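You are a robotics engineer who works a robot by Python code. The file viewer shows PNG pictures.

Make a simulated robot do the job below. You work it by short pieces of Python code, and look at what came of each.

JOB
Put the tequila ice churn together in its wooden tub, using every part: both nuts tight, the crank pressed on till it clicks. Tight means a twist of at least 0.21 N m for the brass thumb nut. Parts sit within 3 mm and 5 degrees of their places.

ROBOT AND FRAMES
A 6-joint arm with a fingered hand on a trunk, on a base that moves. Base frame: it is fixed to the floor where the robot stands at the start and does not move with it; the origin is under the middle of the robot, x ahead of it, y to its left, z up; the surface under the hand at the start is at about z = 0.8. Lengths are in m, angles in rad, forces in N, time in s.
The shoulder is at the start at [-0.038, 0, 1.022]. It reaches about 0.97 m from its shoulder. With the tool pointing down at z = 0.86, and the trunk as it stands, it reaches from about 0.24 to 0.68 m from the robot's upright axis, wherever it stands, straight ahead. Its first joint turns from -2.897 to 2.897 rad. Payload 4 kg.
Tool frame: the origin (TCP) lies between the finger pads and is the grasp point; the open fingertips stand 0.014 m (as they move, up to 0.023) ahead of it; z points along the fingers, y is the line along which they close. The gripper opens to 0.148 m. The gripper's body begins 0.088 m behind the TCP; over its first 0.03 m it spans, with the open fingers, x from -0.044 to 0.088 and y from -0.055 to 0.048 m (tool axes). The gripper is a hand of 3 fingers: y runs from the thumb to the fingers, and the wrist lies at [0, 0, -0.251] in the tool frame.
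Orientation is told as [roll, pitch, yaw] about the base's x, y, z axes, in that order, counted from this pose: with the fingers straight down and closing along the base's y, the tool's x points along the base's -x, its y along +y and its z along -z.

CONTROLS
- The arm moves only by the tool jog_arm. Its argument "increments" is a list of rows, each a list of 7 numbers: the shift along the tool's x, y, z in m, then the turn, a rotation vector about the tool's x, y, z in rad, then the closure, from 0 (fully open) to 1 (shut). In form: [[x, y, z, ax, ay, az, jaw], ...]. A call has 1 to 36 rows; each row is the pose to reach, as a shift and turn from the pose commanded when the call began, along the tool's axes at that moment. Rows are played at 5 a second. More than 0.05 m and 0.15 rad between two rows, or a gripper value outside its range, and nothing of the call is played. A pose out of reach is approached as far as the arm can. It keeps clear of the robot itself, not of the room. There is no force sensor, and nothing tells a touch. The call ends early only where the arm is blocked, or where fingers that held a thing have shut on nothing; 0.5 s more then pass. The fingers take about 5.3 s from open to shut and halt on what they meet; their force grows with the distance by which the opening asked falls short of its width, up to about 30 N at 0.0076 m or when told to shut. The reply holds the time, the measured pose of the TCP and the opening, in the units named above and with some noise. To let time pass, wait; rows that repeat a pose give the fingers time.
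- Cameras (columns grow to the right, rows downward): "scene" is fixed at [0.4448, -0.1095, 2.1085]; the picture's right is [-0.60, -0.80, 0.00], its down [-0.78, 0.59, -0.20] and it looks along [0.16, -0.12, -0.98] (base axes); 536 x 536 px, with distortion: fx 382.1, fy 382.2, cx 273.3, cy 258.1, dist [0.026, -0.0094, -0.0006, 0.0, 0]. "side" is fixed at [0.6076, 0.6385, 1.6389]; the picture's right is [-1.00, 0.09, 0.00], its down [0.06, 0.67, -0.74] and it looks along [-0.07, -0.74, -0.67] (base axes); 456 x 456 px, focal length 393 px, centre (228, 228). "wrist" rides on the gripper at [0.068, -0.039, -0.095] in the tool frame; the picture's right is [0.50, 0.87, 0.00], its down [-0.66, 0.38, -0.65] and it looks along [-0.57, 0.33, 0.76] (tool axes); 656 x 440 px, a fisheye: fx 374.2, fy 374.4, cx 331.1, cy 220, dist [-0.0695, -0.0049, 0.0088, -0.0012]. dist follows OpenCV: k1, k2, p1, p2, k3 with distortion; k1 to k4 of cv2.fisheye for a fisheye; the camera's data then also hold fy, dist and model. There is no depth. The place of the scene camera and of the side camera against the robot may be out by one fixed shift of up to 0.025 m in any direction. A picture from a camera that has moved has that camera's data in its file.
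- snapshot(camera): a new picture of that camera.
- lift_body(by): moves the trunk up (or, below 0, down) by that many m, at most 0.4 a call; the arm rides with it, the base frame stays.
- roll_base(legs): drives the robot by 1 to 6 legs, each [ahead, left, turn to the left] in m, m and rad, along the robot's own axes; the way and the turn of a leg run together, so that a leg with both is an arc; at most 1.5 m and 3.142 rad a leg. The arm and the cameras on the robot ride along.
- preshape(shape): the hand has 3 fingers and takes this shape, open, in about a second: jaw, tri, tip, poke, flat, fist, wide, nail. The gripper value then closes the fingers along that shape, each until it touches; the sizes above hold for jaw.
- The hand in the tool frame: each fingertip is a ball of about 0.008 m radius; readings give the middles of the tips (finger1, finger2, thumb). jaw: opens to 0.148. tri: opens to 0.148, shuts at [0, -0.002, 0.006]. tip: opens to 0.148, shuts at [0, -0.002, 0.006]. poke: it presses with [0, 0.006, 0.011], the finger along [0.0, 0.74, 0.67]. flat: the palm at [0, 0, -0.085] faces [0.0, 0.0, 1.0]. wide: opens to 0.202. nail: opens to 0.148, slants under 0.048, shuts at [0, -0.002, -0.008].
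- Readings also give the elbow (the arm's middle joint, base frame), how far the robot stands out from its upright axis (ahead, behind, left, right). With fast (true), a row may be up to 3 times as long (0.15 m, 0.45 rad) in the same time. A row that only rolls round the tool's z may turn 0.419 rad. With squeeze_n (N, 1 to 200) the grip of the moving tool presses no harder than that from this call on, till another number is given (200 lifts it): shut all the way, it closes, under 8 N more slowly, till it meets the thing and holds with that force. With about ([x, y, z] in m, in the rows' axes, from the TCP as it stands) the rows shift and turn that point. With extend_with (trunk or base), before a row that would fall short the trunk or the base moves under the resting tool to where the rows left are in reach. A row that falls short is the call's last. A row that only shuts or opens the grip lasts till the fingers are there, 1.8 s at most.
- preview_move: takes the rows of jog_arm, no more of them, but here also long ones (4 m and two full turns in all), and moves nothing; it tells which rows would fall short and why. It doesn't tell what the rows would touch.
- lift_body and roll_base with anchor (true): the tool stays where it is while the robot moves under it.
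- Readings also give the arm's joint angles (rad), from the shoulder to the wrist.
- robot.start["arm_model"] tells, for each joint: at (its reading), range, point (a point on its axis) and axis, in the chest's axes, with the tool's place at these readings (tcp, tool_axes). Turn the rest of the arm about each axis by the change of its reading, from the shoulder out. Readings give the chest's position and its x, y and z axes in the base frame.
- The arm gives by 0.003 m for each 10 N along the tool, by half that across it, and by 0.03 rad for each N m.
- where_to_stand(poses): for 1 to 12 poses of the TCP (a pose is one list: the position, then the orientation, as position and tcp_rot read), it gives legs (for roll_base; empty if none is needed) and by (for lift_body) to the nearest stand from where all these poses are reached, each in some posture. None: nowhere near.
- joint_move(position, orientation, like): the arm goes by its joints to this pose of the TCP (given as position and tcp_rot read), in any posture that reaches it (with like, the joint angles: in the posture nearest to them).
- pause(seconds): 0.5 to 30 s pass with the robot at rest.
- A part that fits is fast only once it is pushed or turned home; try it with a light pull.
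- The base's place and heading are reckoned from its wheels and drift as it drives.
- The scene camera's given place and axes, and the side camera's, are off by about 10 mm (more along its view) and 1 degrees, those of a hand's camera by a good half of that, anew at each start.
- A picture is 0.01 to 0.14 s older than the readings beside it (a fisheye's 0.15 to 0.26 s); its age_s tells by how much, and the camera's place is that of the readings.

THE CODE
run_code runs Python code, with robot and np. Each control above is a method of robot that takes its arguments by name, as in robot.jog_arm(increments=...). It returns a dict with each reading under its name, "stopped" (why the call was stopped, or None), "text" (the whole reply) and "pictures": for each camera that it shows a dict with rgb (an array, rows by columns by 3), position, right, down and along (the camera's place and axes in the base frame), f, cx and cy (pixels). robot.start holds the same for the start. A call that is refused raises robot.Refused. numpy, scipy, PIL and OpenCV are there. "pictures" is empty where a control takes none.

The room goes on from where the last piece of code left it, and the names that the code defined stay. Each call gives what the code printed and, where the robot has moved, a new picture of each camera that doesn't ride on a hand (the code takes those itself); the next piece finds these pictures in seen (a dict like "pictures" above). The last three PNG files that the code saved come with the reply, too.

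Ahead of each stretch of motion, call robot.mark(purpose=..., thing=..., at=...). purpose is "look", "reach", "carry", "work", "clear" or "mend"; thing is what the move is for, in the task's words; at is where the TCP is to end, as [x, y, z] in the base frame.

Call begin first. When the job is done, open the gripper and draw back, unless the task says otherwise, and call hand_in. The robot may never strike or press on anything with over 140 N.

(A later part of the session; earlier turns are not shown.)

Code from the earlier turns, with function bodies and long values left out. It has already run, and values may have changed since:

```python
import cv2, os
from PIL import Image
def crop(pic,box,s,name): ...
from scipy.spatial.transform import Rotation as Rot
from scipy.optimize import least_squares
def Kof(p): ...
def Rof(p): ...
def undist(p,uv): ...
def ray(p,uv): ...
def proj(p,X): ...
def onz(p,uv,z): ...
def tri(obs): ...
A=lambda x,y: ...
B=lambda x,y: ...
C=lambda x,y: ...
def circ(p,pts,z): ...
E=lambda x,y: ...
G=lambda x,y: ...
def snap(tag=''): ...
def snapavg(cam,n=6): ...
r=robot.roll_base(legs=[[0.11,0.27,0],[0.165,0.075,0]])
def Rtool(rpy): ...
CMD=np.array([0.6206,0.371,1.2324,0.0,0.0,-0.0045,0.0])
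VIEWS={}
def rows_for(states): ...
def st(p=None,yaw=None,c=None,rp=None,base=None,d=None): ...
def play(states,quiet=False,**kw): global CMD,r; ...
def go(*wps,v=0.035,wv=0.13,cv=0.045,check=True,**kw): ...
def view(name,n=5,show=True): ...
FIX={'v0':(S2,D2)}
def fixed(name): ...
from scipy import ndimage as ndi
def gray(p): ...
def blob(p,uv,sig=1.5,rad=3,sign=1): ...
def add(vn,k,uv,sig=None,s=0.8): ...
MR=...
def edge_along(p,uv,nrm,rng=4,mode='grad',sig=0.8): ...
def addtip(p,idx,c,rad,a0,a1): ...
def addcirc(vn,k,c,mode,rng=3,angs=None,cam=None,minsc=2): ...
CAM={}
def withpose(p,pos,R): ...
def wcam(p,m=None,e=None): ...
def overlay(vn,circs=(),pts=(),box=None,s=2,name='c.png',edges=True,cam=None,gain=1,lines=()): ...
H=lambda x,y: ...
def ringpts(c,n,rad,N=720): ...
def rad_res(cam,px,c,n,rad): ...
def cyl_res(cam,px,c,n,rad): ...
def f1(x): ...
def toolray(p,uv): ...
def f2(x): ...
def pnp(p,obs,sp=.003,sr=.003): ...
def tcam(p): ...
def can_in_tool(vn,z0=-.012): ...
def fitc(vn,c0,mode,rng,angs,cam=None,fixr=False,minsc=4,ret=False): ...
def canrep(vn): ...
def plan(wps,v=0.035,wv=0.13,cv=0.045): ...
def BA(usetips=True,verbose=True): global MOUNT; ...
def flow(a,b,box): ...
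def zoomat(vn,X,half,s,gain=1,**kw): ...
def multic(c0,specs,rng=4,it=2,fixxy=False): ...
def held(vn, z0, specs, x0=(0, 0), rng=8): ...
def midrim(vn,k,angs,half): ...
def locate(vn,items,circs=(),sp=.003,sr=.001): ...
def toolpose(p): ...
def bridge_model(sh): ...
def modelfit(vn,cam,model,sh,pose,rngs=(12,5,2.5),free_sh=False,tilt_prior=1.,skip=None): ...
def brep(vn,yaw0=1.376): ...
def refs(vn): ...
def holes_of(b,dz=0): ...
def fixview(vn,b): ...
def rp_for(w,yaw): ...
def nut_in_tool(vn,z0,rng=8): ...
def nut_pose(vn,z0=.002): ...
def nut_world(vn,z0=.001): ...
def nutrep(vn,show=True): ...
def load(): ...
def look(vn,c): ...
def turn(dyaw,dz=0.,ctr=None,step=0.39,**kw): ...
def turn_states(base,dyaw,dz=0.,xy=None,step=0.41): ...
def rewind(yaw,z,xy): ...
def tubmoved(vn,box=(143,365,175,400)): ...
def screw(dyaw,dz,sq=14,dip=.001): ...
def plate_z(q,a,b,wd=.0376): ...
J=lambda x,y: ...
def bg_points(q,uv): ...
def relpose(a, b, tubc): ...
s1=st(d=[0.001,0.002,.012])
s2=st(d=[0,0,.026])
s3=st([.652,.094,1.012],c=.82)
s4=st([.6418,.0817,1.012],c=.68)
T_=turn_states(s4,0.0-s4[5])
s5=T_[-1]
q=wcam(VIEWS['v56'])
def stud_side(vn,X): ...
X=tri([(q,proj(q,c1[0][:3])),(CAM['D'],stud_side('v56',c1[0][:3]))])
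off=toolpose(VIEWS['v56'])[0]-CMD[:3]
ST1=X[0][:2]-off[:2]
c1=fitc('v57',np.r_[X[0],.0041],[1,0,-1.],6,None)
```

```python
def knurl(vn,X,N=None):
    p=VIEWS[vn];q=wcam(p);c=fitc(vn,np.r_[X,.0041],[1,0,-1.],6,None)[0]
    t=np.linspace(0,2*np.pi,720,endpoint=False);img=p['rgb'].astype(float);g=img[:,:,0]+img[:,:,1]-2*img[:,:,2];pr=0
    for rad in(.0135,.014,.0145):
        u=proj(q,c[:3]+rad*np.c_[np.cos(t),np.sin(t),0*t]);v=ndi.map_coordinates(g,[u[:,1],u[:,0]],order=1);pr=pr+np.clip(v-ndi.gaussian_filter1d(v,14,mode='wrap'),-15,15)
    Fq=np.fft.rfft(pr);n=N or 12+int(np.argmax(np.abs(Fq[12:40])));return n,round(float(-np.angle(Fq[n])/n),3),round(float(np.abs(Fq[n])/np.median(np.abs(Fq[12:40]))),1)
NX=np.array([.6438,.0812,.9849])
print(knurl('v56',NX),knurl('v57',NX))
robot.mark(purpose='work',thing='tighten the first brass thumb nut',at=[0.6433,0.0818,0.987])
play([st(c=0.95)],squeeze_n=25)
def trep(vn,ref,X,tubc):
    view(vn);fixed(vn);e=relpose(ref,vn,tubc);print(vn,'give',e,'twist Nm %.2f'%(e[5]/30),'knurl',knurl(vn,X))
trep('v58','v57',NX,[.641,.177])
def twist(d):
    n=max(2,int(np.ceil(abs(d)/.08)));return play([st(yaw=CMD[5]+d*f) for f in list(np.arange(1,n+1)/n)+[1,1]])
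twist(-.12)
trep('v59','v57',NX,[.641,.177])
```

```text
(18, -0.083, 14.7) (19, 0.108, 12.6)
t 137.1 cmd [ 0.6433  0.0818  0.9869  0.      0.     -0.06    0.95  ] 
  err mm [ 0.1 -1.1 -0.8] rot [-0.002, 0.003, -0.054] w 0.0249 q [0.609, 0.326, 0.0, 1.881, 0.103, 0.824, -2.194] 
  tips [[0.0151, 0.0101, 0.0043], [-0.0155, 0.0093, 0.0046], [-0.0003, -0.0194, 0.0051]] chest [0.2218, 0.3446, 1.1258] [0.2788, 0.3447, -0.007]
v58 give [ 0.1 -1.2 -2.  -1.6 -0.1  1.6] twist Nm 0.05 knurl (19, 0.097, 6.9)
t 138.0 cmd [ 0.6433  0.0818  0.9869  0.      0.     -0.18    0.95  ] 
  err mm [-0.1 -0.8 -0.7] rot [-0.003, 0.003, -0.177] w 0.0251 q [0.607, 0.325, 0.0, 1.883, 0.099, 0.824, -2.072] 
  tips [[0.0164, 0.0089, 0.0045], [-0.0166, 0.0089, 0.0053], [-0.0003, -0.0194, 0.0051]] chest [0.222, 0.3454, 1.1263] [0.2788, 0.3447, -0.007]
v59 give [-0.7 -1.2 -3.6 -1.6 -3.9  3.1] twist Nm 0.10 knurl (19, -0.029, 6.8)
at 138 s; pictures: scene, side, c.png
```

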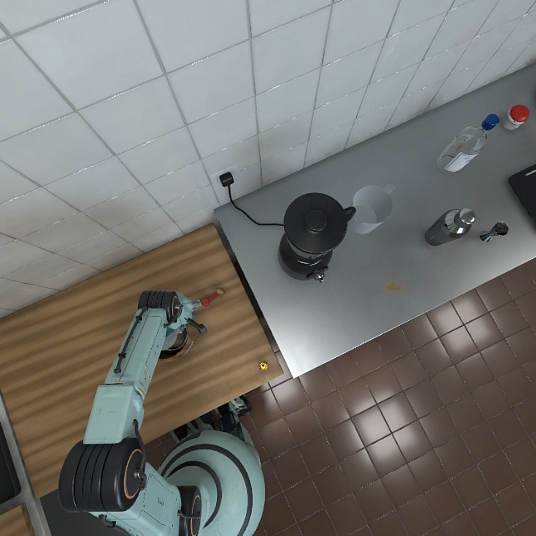

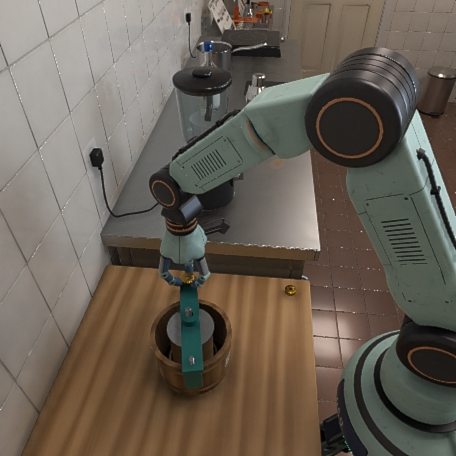

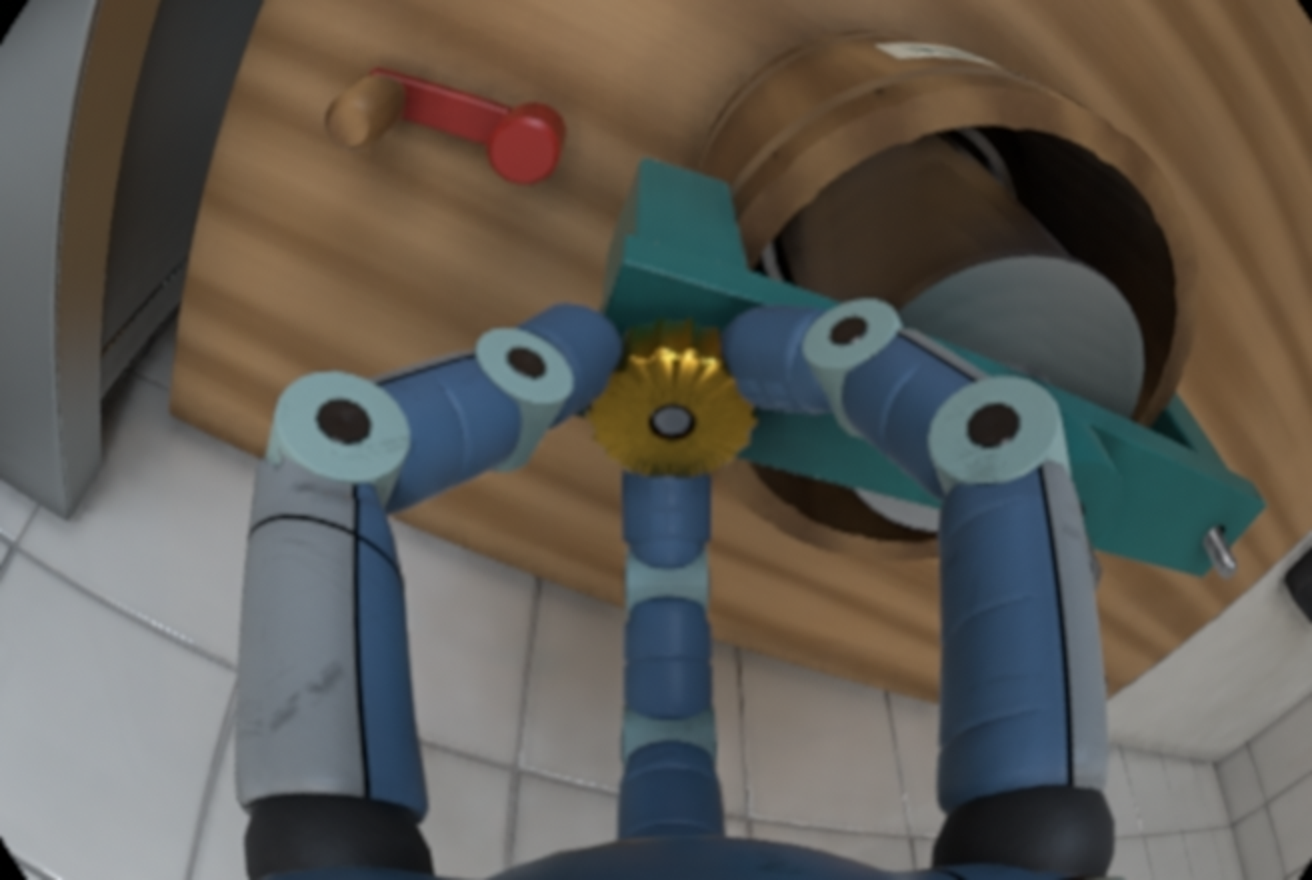

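```python
VIEWS['Dref']=FIX['v57'][1]
def tubshift(vn,box):
    VIEWS['Dx']=FIX[vn][1]
    try: return flow('Dref','Dx',box)[0]
    except Exception: return np.array([9.,9.])
def fingerlag():
    T=np.array(r['fingertips']);a=np.arctan2(T[:,1],T[:,0])-np.radians([30,150,-90]);return -a.mean()
def twist(d,dz=0):
    n=max(2,int(np.ceil(abs(d)/.1)));return play([st(d=[0,0,dz*f],yaw=CMD[5]+d*f) for f in list(np.arange(1,n+1)/n)+[1,1]],quiet=True)
VN=[60]
def tighten(ref,X,tubc,box,k0,step=-.2,nmax=6,dz=0):
    kp=k0
    for i in range(nmax):
        twist(step,dz if i==0 else 0);vn='t%d'%VN[0];VN[0]+=1
        view(vn);fixed(vn);e=relpose(ref,vn,tubc);k=knurl(vn,X,19);per=2*np.pi/19
        lag=(k[1]-kp-step+.06)%per-.06;kp=k[1];ts=tubshift(vn,box)
        ye=(r['tcp_rot'][2]-CMD[5]+np.pi)%(2*np.pi)-np.pi;p=VIEWS[vn];yc=Rot.from_matrix(Rof(p)@MR.T@Rtool(p['cmd'][3:6]).T).as_rotvec()[2]
        print(vn,'yaw %.2f'%CMD[5],'give',e,'read yaw err %.1f %.1f'%(ye*1e3,yc*1e3),'nut lag %.3f'%lag,k,'fingerlag %.3f'%fingerlag(),'tub',ts,'w',r['grip_width'],load())
        ref=vn
        if lag>.05 or e[5]>3 or np.abs(ts).max()>1.2 or r['stopped']: break
    return vn,kp
last,kp=tighten('v59',NX,[.641,.177],(178,350,210,385),-.029,dz=-.0006)
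```

```text
t60 yaw -0.38 give [ -1.7  -0.5  -3.5   6.7 -17.6   4.5] read yaw err 2.0 1.6 nut lag 0.006 (19, 0.108, 7.8) fingerlag 0.003 tub [-0.01  0.01] w 0.0251 (np.float64(-0.8), 1.2)
at 139 s; pictures: scene, side, c.png
```

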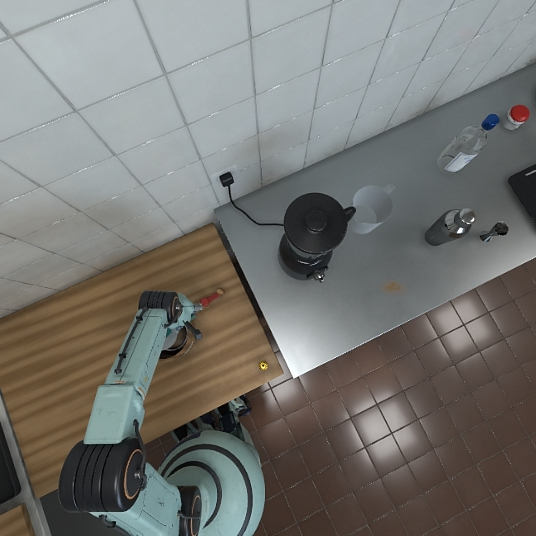

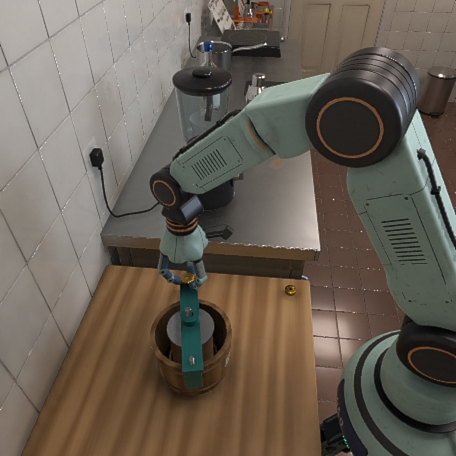

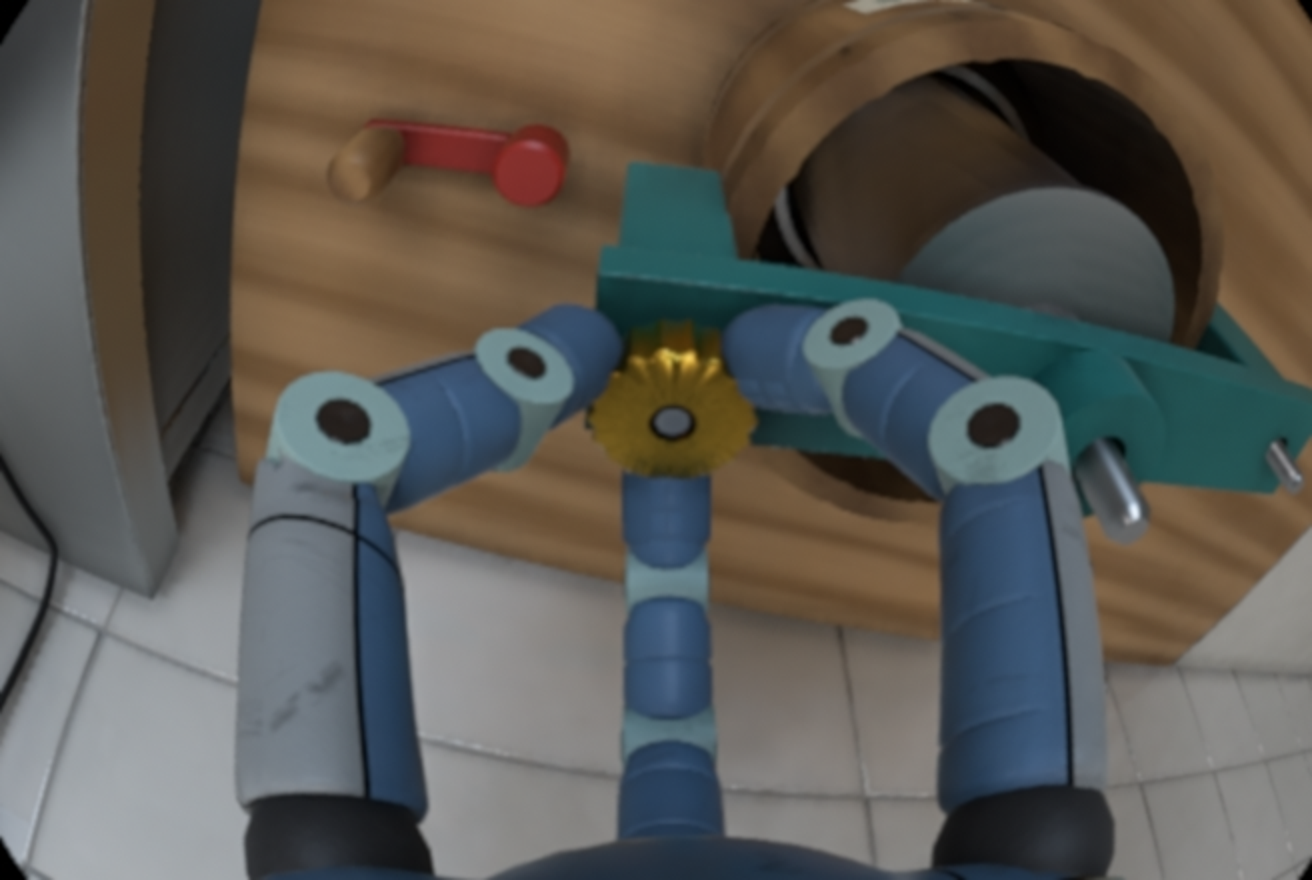

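```python
def yawerr(vn):
    ye=(r['tcp_rot'][2]-CMD[5]+np.pi)%(2*np.pi)-np.pi;p=VIEWS[vn];yc=Rot.from_matrix(Rof(p)@MR.T@Rtool(p['cmd'][3:6]).T).as_rotvec()[2];return ye*1e3,yc*1e3
def tighten(X,box,kp,step=-.25,nmax=8,dz=0):
    for i in range(nmax):
        twist(step,dz if i==0 else 0);vn='t%d'%VN[0];VN[0]+=1
        view(vn,n=3);fixed(vn);k=knurl(vn,X,19);per=2*np.pi/19
        lag=(k[1]-kp-step+.05)%per-.05;kp=k[1];ts=tubshift(vn,box);ye=yawerr(vn)
        print(vn,'yaw %.2f'%CMD[5],'read yaw err %.1f %.1f'%ye,'nut lag %.3f'%lag,k,'fingerlag %.3f'%fingerlag(),'tub',ts,'w',r['grip_width'],load())
        if lag>.04 or np.mean(ye)>6 or fingerlag()>.05 or np.abs(ts).max()>1.2 or r['stopped']: break
    return vn,kp
last,kp=tighten(NX,(178,350,210,385),kp)
```

```text
t61 yaw -0.63 read yaw err 0.0 0.9 nut lag -0.007 (19, -0.149, 5.9) fingerlag -0.037 tub [-0.01  0.02] w 0.0251 (np.float64(-1.3), 3.2)
t62 yaw -0.88 read yaw err 0.0 -0.6 nut lag 0.023 (19, -0.045, 6.5) fingerlag 0.004 tub [-0.02  0.  ] w 0.0252 (np.float64(-1.2), 3.2)
t63 yaw -1.13 read yaw err 0.0 0.6 nut lag 0.013 (19, 0.049, 7.5) fingerlag 0.004 tub [-0.01  0.02] w 0.0252 (np.float64(-1.6), 3.2)
t64 yaw -1.38 read yaw err 3.0 3.0 nut lag 0.008 (19, 0.138, 6.5) fingerlag 0.013 tub [-0.01  0.01] w 0.0252 (np.float64(-1.5), 6.2)
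t65 yaw -1.63 read yaw err -3.0 -1.4 nut lag -0.016 (19, -0.128, 5.4) fingerlag -0.039 tub [-0.01  0.02] w 0.0252 (np.float64(-1.3), 5.2)
t66 yaw -1.88 read yaw err 5.0 5.2 nut lag 0.013 (19, -0.034, 4.4) fingerlag -0.039 tub [-0.01  0.  ] w 0.0252 (np.float64(-1.5), 3.2)
t67 yaw -2.13 read yaw err -2.0 -1.2 nut lag 0.061 (19, 0.108, 6.6) fingerlag 0.039 tub [-0.01  0.03] w 0.0252 (np.float64(-1.6), 6.2)
at 147 s; pictures: scene, side, c.png
```

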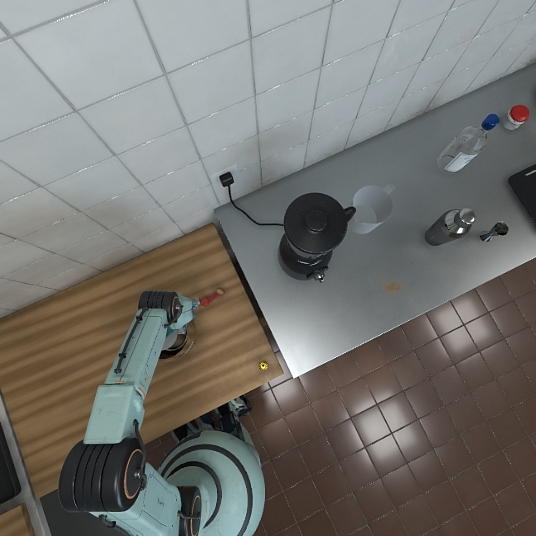

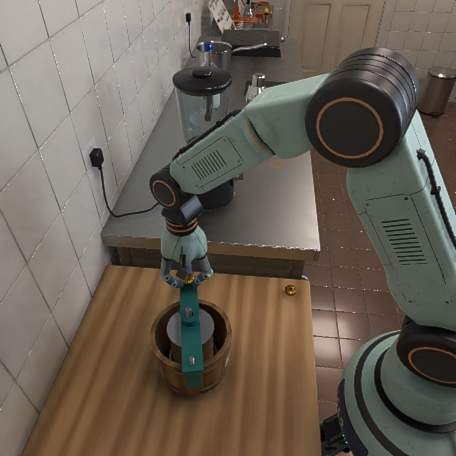

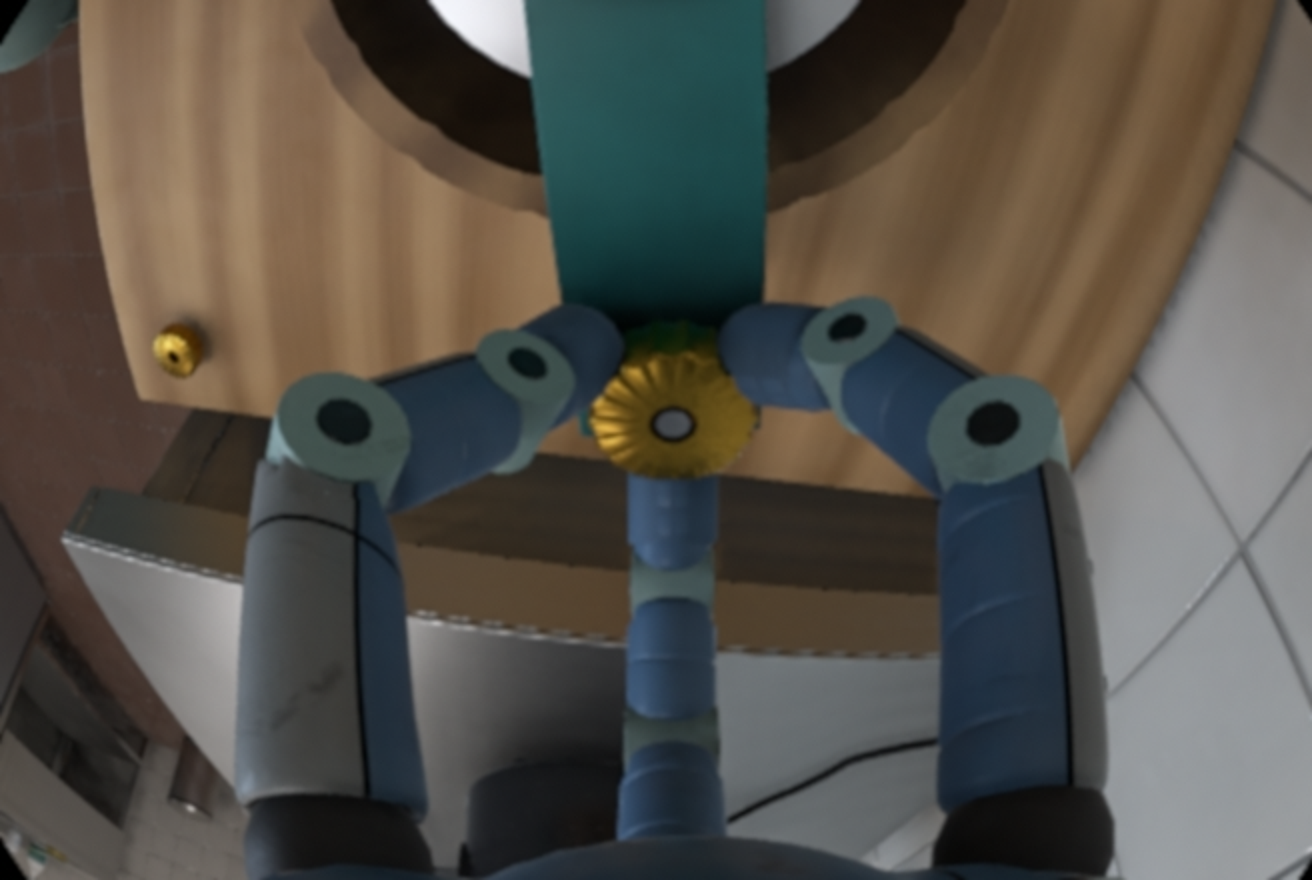

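```python
def relpose(a,b,tubc,crank=True):
    pa,pb=VIEWS[a],VIEWS[b]
    def cmdcam(p,e=np.zeros(6)):
        x=dict(p);x['tp']=(p['cmd'][:3],Rtool(p['cmd'][3:6]));return wcam(x,e=e)
    qa=cmdcam(pa);Y,X=np.mgrid[0:440,0:656];uv=np.c_[X.ravel(),Y.ravel()].astype(float)
    P,t=bg_points(qa,uv);d=(P-qa['position'])/t[:,None]
    ok=np.hypot(uv[:,0]-331,uv[:,1]-220)<350
    for z in np.r_[.80:.99:.02]:
        Q=qa['position']+d*((z-qa['position'][2])/d[:,2])[:,None]; ok&=~((d[:,2]<0)&(np.hypot(*(Q[:,:2]-tubc).T)<(.10 if z<.87 else .125)))
        if z<.87: ok&=~((d[:,2]<0)&(np.hypot(*(Q[:,:2]-[.663,0]).T)<.055))
    tt=P[:,:2]@[.195,.9808]
    ok&=(P[:,:2]@[.9808,-.195]>.312)&(t<1.2)&((tt>.016)|((P[:,2]>.91)&(tt>-.1)))&(tt<.89)
    hand=np.zeros((440,656),np.uint8);cv2.fillPoly(hand,[np.array([[95,440],[95,195],[130,172],[240,125],[430,125],[540,172],[570,195],[570,440]])],1);hand[400:]=1
    prep=lambda p:(lambda g:(ndi.gaussian_filter(g,1)-ndi.gaussian_filter(g,4)))(np.log(gray(p)+5))
    ga,gb=prep(pa),prep(pb);u0=proj(cmdcam(pb),P)
    ok&=(hand.ravel()==0)&(u0[:,0]>8)&(u0[:,0]<648)&(u0[:,1]>8)&(u0[:,1]<430)&(np.hypot(u0[:,0]-331,u0[:,1]-220)<350)&(uv[:,1]>6)&(uv[:,0]>6)&(uv[:,0]<650)
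    ok&=ndi.map_coordinates(hand,[u0[:,1],u0[:,0]],order=0)==0
    gm=np.hypot(*np.gradient(ga)).ravel();idx=np.where(ok)[0];idx=idx[np.argsort(-gm[idx])[:12000]]
    e=np.zeros(6)
    for sg in(2,0):
        A_=ndi.gaussian_filter(ga,sg).ravel()[idx];B_=ndi.gaussian_filter(gb,sg)
        def f(e):
            u=proj(cmdcam(pb,e*1e-3),P[idx]);return np.r_[(ndi.map_coordinates(B_,[u[:,1],u[:,0]],order=1)-A_)/.01,np.tile(e[:5]/1.5,20)]
        e=least_squares(f,e,loss='soft_l1',jac=lambda e:np.array([(f(e+h)-f(e-h))/.4 for h in np.eye(6)*.2]).T,max_nfev=25).x
    return np.round(e,1)
def f2x(vn):
    # sideways place of the far finger's last joint in the picture
    return round(float(np.mean([edge_along(VIEWS[vn],(x,y),(s,0),14 ,[1,0,-1.])[0][0] for y in(250,256,262) for x,s in((316,-1),(358,1))])),1)
seq=['v57','v58','v59']+['t%d'%i for i in range(60,68)]
for a,b_ in zip(seq,seq[1:]): print(b_,relpose(a,b_,[.641,.177]),f2x(b_))
last,kp=tighten(NX,(178,350,210,385),kp,step=-.1,nmax=1)
print(relpose('t67',last,[.641,.177]),f2x(last),r['fingertips'])
```

```text
v58 [ 0.3 -1.3 -1.9 -1.6  0.3  1.6] 334.0
v59 [-0.4  0.5 -0.2 -1.7 -0.2  0.1] 332.8
t60 [-0.2  0.   0.2  4.4 -5.1 -1.2] 332.8
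t61 [ 0.4  0.2  0.7 -4.7  7.   4.8] 332.8
t62 [-0.4 -0.6 -1.   4.9 -2.7 -3.7] 333.8
t63 [-1.1 -0.9 -1.3 -0.1 -0.1  6.1] 334.3
t64 [-1.3 -1.7 -1.   4.2 -0.5  4.2] 334.5
t65 [-0.2 -0.1 -0.1  3.5 -6.9 -5.8] 332.4
t66 [ 0.5  1.6 -0.8 -8.1  3.6  2.5] 332.4
t67 [ 2.1 -0.9  0.5  4.5  1.9 -5.1] 335.8
t68 yaw -2.23 read yaw err 1.0 2.8 nut lag -0.031 (19, -0.023, 5.9) fingerlag -0.014 tub [-0.01  0.01] w 0.0258 (np.float64(-1.2), 2.2)
[ 0.  -0.1  0.6 -2.  -3.1  0.3] 332.6 [[0.0155, 0.0082, 0.0044], [-0.0174, 0.0087, 0.0045], [0.0004, -0.0202, 0.005]]
at 148 s; pictures: scene, side, c.png
```

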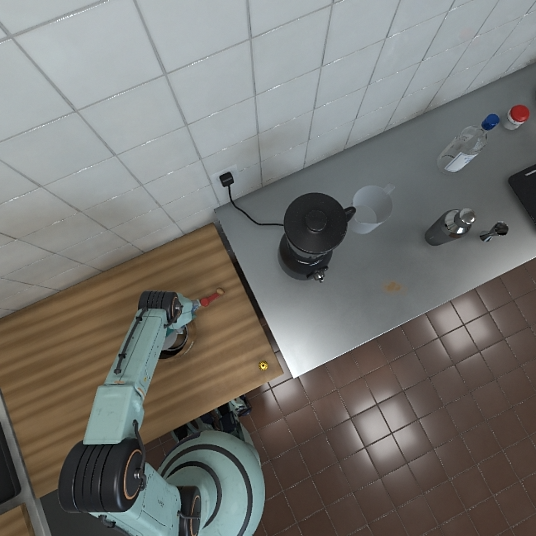

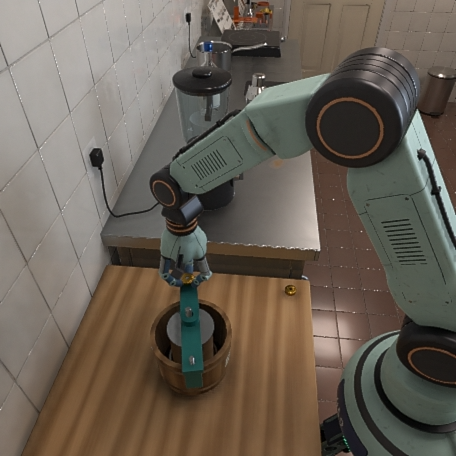

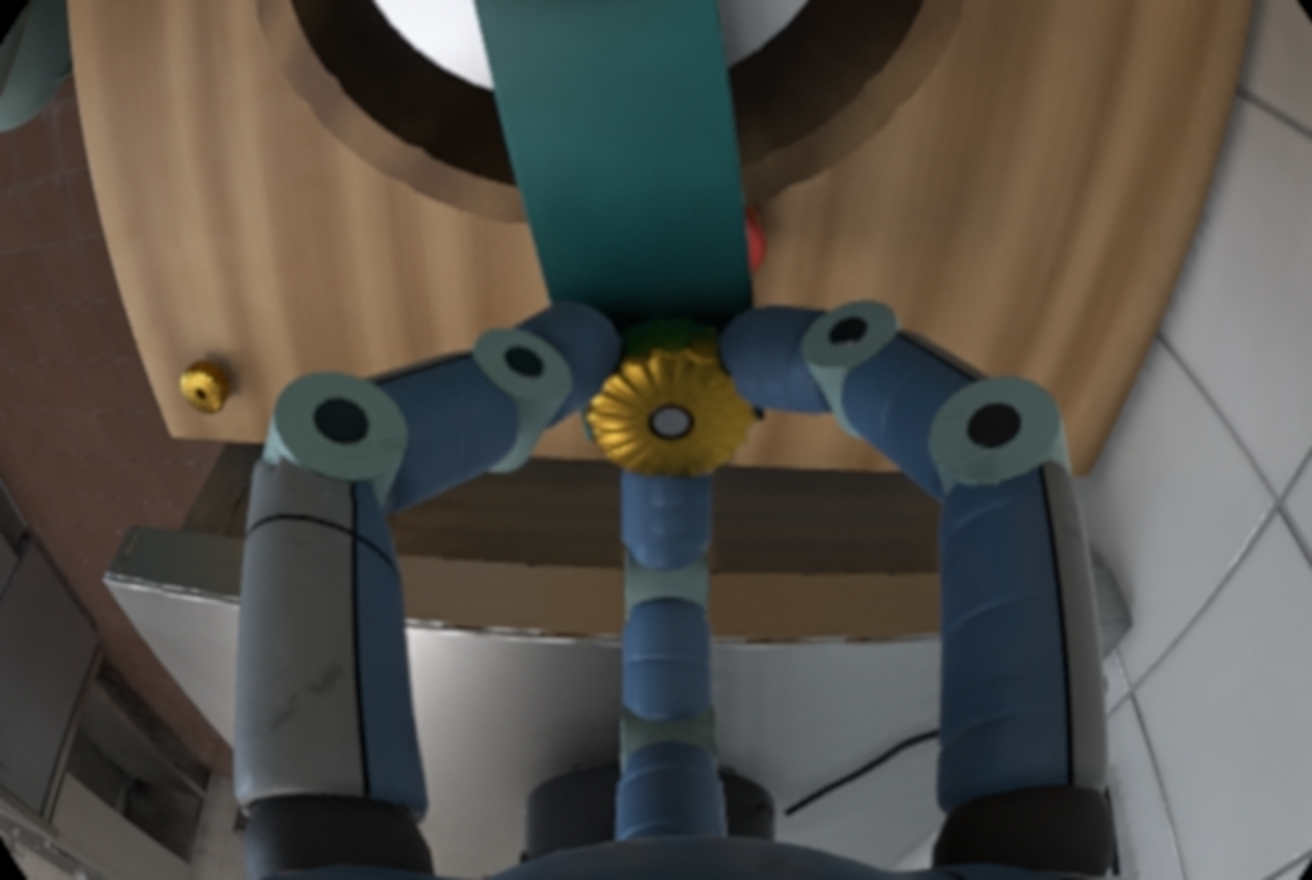

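```python
cw=lambda v:CAM[v] if v in CAM else wcam(VIEWS[v])
print('front corner',tri([(cw(v),C(*u)) for v,u in(('v12',(214,512)),('v20',(73,226)),('v24',(88,236)),('v23',(28,269)),('t67',(139,399)),('v14',(129,272)))]))
print('back corner',tri([(cw(v),C(*u)) for v,u in(('v31',(503,655)),('v32',(488,745)),('v56',(133,322)),('v57',(133,365)),('v59',(170,412)))]))
print('plate corner top',tri([(cw(v),C(*u)) for v,u in(('v56',(643,216)),('v57',(632,250)),('v59',(622,262)),('t60',(600,274)))]))
print('plate corner bottom',tri([(cw(v),C(*u)) for v,u in(('v57',(637,227)),('v59',(627,236)),('t60',(604,247)))]))
print('stud top',tri([(cw(v),proj(cw(v),fitc(v,np.r_[NX,.0041],[1,0,-1.],6,None)[0][:3])) for v in('v56','v57','v59','t60','t62','t64','t66','t68')]))
def protr(vn,X=None):
    p=VIEWS[vn];q=tcam(p);g=dict(rgb=np.dstack([p['rgb'][:,:,2].astype(float)-p['rgb'][:,:,0]]*3));u=blob(g,proj(q,[0,0,.001]) if X is None else X,7,12,-1)
    h=fitc(vn,np.r_[onz(q,u,.001),.0041],[1,0,-.7],4,None,cam=q)[0]
    s=fitc(vn,np.r_[h[:3],.003],[0,0,-1.],3,None,cam=q,fixr=False)[0]
    return round(float((s[:2]-h[:2])@[-.866,.5]/.8*1e3),2),round(s[3]*1e3,2),round(h[3]*1e3,2)
for v in('v50','v51','v52','v53','v57','v59','t62','t65','t68'): print(v,protr(v))
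Image.fromarray(np.hstack([overlay(v,box=(315,190,360,235),s=7,gain=2,name=None) for v in('v50','v52','v53','v59','t68')])).save('a.png')
overlay('t60',box=(280,70,400,190),s=8,gain=2,name='b.png');
```

```text
front corner (array([ 0.3229, -0.0381,  0.8014]), [[-0.1, 0.1], [0.0, 1.2], [0.5, -1.4], [-0.0, -1.6], [0.0, -0.6], [-0.3, 1.2]])
back corner (array([ 0.8833, -0.15  ,  0.7967]), [[-0.1, -1.2], [-0.4, -0.3], [-0.2, 0.6], [-0.5, 0.1], [0.1, 0.3]])
plate corner top (array([0.626 , 0.0654, 0.9675]), [[-1.4, -0.5], [1.5, 2.8], [0.3, -1.1], [-0.7, -1.2]])
plate corner bottom (array([0.6261, 0.0656, 0.956 ]), [[0.2, 1.8], [-0.5, -0.8], [-0.1, -0.9]])
stud top (array([0.6438, 0.0812, 0.9863]), [[-0.3, 1.4], [1.0, 3.2], [-0.1, -1.5], [-1.0, -1.2], [-0.6, -0.8], [-1.1, -0.3], [-0.4, -0.4], [1.0, -0.2]])
v50 (-1.92, np.float64(2.9), np.float64(4.2))
v51 (-2.18, np.float64(2.89), np.float64(4.13))
v52 (-0.95, np.float64(3.06), np.float64(4.2))
v53 (-0.13, np.float64(3.15), np.float64(4.23))
v57 (-0.33, np.float64(3.07), np.float64(4.12))
v59 (-0.33, np.float64(3.11), np.float64(4.16))
t62 (-0.27, np.float64(3.16), np.float64(4.21))
t65 (-0.22, np.float64(3.14), np.float64(4.19))
t68 (-0.13, np.float64(3.1), np.float64(4.16))
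at 148 s; pictures: a.png, b.png
```

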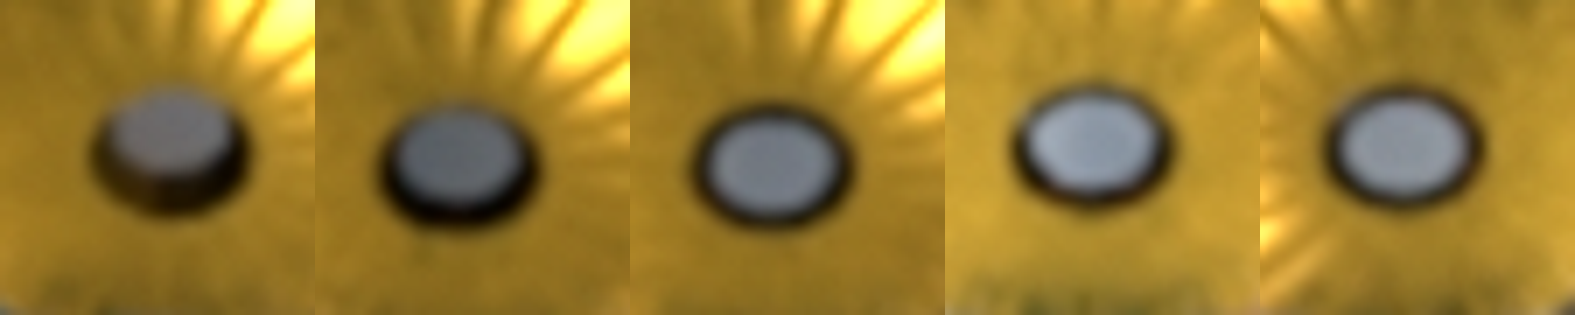

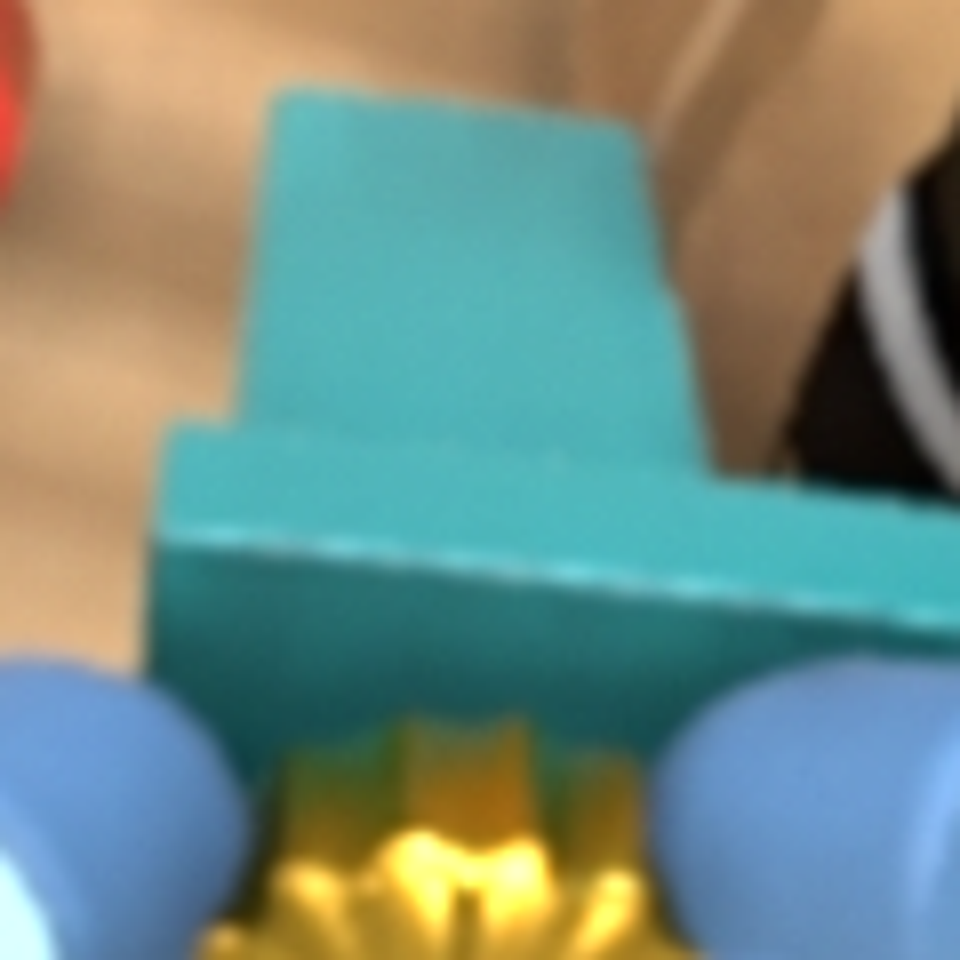

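```python
def tighten(X,box,kp,step=-.25,nmax=8,dz=0,f0=333.):
    for i in range(nmax):
        twist(step,dz+step*.0002);dz=0;vn='t%d'%VN[0];VN[0]+=1
        view(vn,n=3);fixed(vn);k=knurl(vn,X,19);per=2*np.pi/19
        lag=(k[1]-kp-step+.06)%per-.06;kp=k[1];ts=tubshift(vn,box);ye=yawerr(vn);fx=f2x(vn)-f0
        print(vn,'yaw %.2f'%CMD[5],'yaw err %.1f %.1f'%ye,'nut lag %.3f'%lag,'fingerlag %.3f %.1f px'%(fingerlag(),fx),'tub',ts,'w',r['grip_width'],load()[0],'protr',protr(vn)[0])
        if lag>.08 or np.mean(ye)>7 or abs(fx)>4.5 or np.abs(ts).max()>.35 or r['stopped']: break
    return vn,kp
def twist(d,dz=0):
    n=max(2,int(np.ceil(abs(d)/.16)));return play([st(d=[0,0,dz*f],yaw=CMD[5]+d*f) for f in list(np.arange(1,n+1)/n)+[1]],quiet=True)
last,kp=tighten(NX,(178,350,210,385),kp,step=-.45,nmax=6)
```

```text
t69 yaw -2.68 yaw err 2.0 2.0 nut lag 0.205 fingerlag -0.088 -5.1 px tub [-0.01  0.01] w 0.0253 -1.4 protr -0.12
at 150 s; pictures: scene, side, c.png
```

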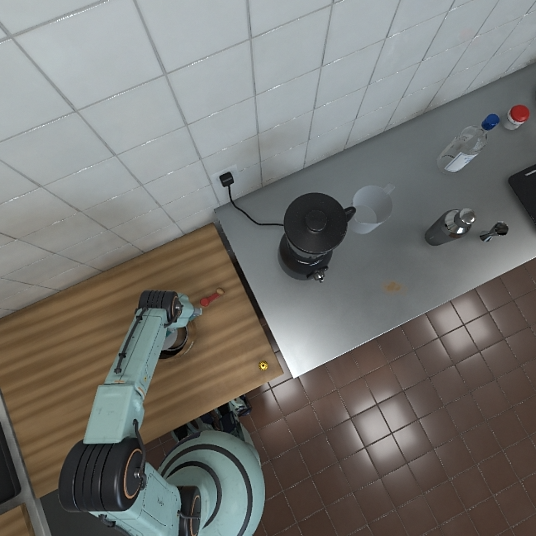

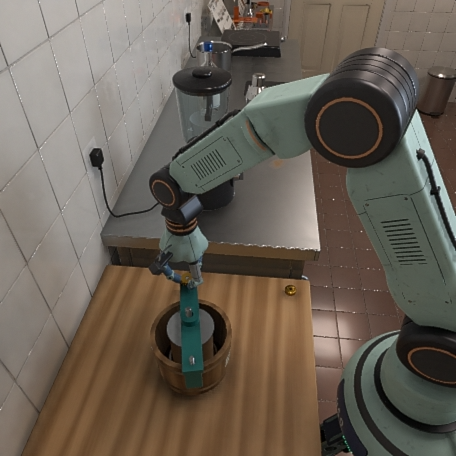

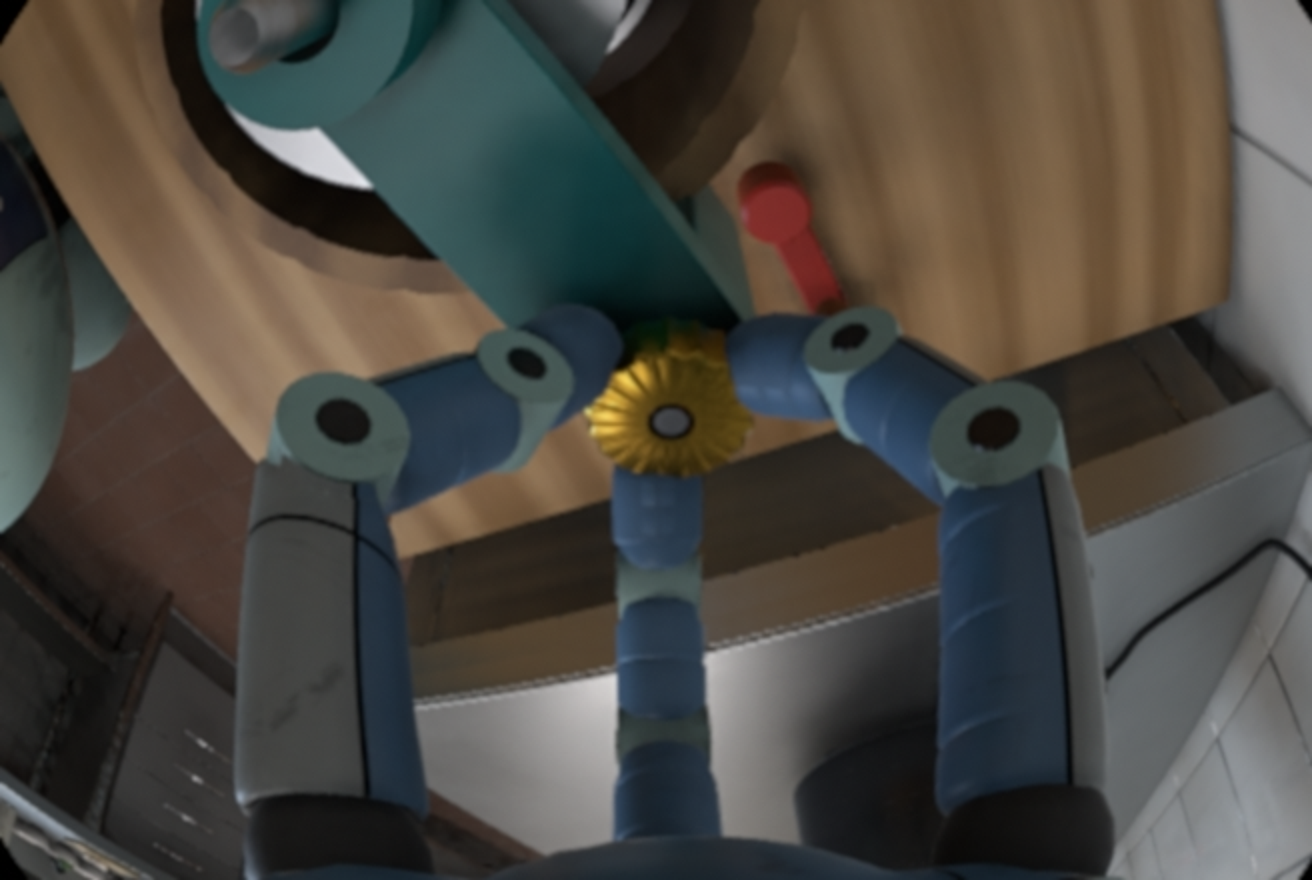

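```python
def tighten(X,box,kp,fp,step=-.25,nmax=8,dz=0,f0=333.):
    for i in range(nmax):
        twist(step,dz+step*.0002);dz=0;vn='t%d'%VN[0];VN[0]+=1
        view(vn,n=3);fixed(vn);k=knurl(vn,X,19);per=2*np.pi/19;fx=f2x(vn)-f0
        slip=(k[1]-kp-step-.02*(fx-fp)+.07)%per-.07;kp=k[1];fp=fx;ts=tubshift(vn,box);ye=yawerr(vn)
        print(vn,'yaw %.2f'%CMD[5],'yaw err %.1f %.1f'%ye,'slip %.3f'%slip,'phase',k[1],'fingerlag %.3f %.1f px'%(fingerlag(),fx),'tub',ts,'w',r['grip_width'],load()[0],'protr',protr(vn)[0])
        if slip>.075 or np.mean(ye)>7 or fx>5 or fx<-9 or np.abs(ts).max()>.35 or r['stopped']: break
    return vn,kp,fp
last,kp,fp=tighten(NX,(178,350,210,385),kp,-5.1,step=-.45,nmax=5)
```

```text
t70 yaw -3.13 yaw err 3.0 2.6 slip -0.014 phase -0.016 fingerlag -0.042 -2.4 px tub [-0.01  0.02] w 0.0254 -1.4 protr -0.09
t71 yaw -3.58 yaw err -1.2 -0.5 slip 0.001 phase -0.159 fingerlag 0.140 12.9 px tub [-0.02  0.01] w 0.0253 -0.2 protr -0.06
at 152 s; pictures: scene, side, c.png
```

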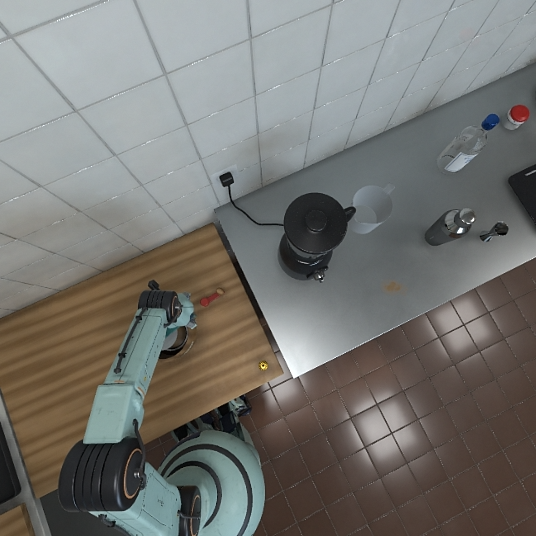

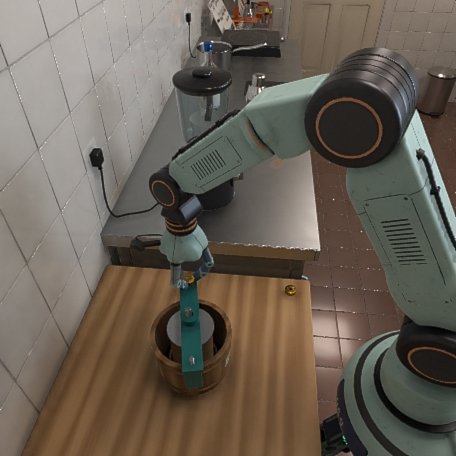

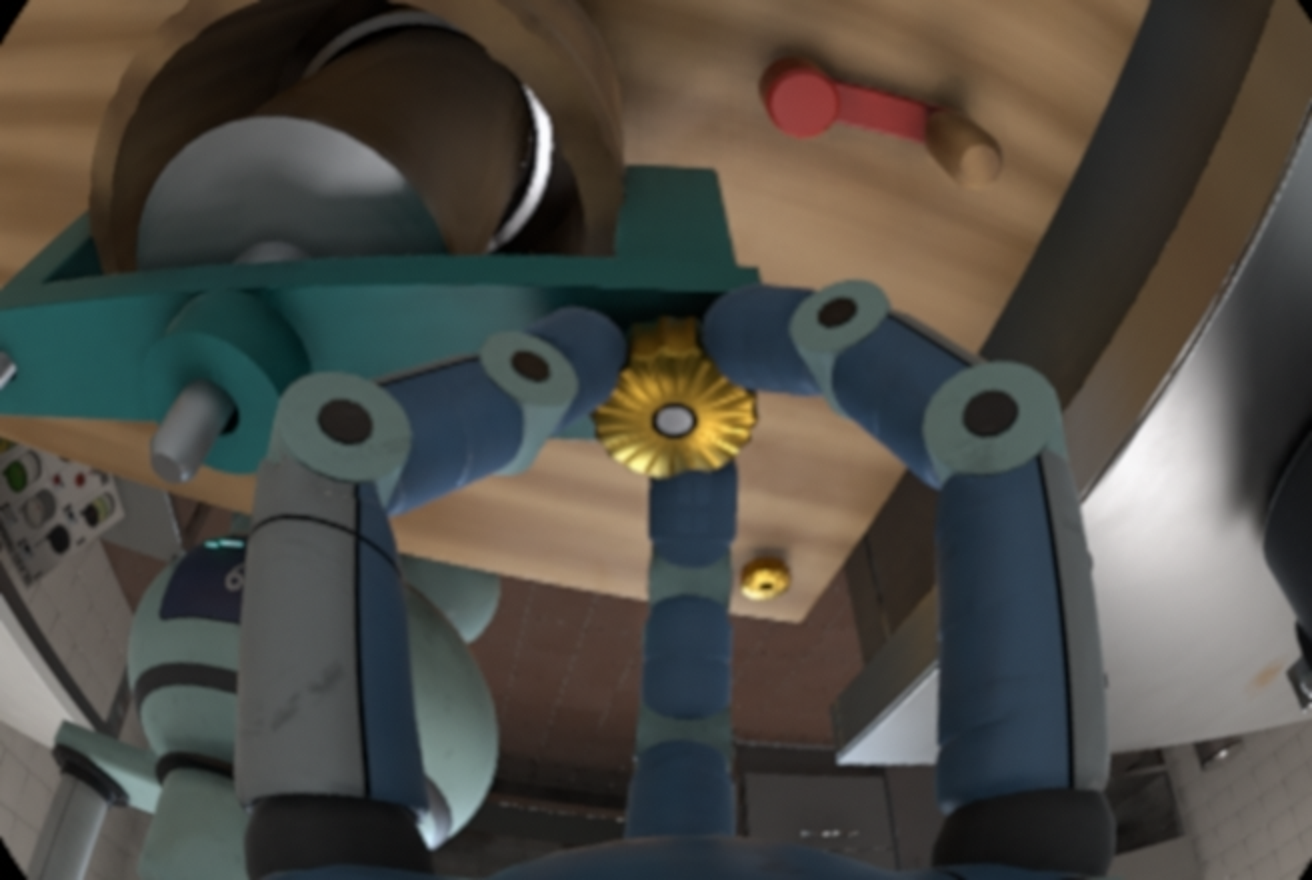

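```python
def polar(vn,X,s=1):
    p=VIEWS[vn];q=wcam(p);c=fitc(vn,np.r_[X,.0041],[1,0,-1.],6,None)[0]
    t=np.linspace(0,2*np.pi,1440,endpoint=False);rr=np.linspace(.008,.017,70);T,Rr=np.meshgrid(t,rr)
    u=proj(q,c[:3]+np.c_[(Rr*np.cos(T)).ravel(),(Rr*np.sin(T)).ravel(),0*T.ravel()])
    return np.dstack([ndi.map_coordinates(p['rgb'][:,:,k],[u[:,1],u[:,0]],order=1).reshape(T.shape) for k in range(3)])
print(r['fingertips'],r['joint angles'])
r=robot.pause(seconds=.5);view('u1',show=False);fixed('u1');print(r['fingertips'],r['joint angles'],f2x('u1'),yawerr('u1'),knurl('u1',NX,19),relpose('t71','u1',[.641,.177]))
play([st(c=.72)]);view('u2');fixed('u2');print(f2x('u2'),yawerr('u2'),knurl('u2',NX,19),relpose('u1','u2',[.641,.177]))
for bx in((375,25,505,100),(440,300,520,390),(560,60,640,200),(10,215,110,400),(40,5,180,110)):
    try: print(bx,flow('t71','u1',bx),flow('u1','u2',bx))
    except Exception as e: print(bx,'-')
Image.fromarray(np.vstack([polar(v,NX) for v in('v57','v58','v59','t60','t66','t67','t68','t69','t70','t71','u1','u2')])).save('a.png')
```

```text
[[0.0172, 0.0053, 0.005], [-0.0138, 0.0129, 0.005], [0.0006, -0.0183, 0.0059]] [0.609, 0.326, 0.0, 1.881, 0.105, 0.826, 1.33]
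[[0.016, 0.0083, 0.0057], [-0.016, 0.0111, 0.005], [0.0006, -0.0183, 0.0059]] [0.607, 0.328, 0.0, 1.88, 0.103, 0.827, 1.33] 340.1 (np.float64(1.8146928204139101), np.float64(1.8272040250303305)) (19, 0.102, 1.4) [-0.1  0.4 -0.  -0.  -0.   7.7]
t 154.0 cmd [ 0.6433  0.0818  0.986   0.      0.     -3.58    0.72  ] 
  err mm [0.1 0.4 1.3] rot [0.003, -0.003, 2.704] w 0.0434 q [0.607, 0.326, 0.0, 1.881, 0.101, 0.827, 1.332] 
  tips [[0.0248, 0.0134, 0.0051], [-0.0254, 0.015, 0.0054], [-0.0005, -0.0294, 0.0058]] chest [0.2225, 0.3456, 1.1266] [0.2788, 0.3447, -0.007]
334.8 (np.float64(0.8146928204144643), np.float64(1.1120619748786684)) (19, 0.024, 2.7) [-0.8 -0.3  2.1 -0.5  0.4 -0.7]
(375, 25, 505, 100) (array([-0.04,  1.13]), 0.998) (array([-0.66, -1.74]), 0.997)
(440, 300, 520, 390) (array([-0.11, -0.02]), 0.997) (array([ 9.64, -5.87]), 0.882)
(560, 60, 640, 200) (array([-0.67,  2.09]), 0.989) (array([-1.17, -3.17]), 0.991)
(10, 215, 110, 400) (array([-0.69, -1.86]), 0.997) (array([-0.13, -1.  ]), 0.973)
(40, 5, 180, 110) (array([-0.14,  0.51]), 0.999) (array([ 2.89, -3.27]), 0.997)
at 154 s; pictures: scene, side, c.png, a.png
```

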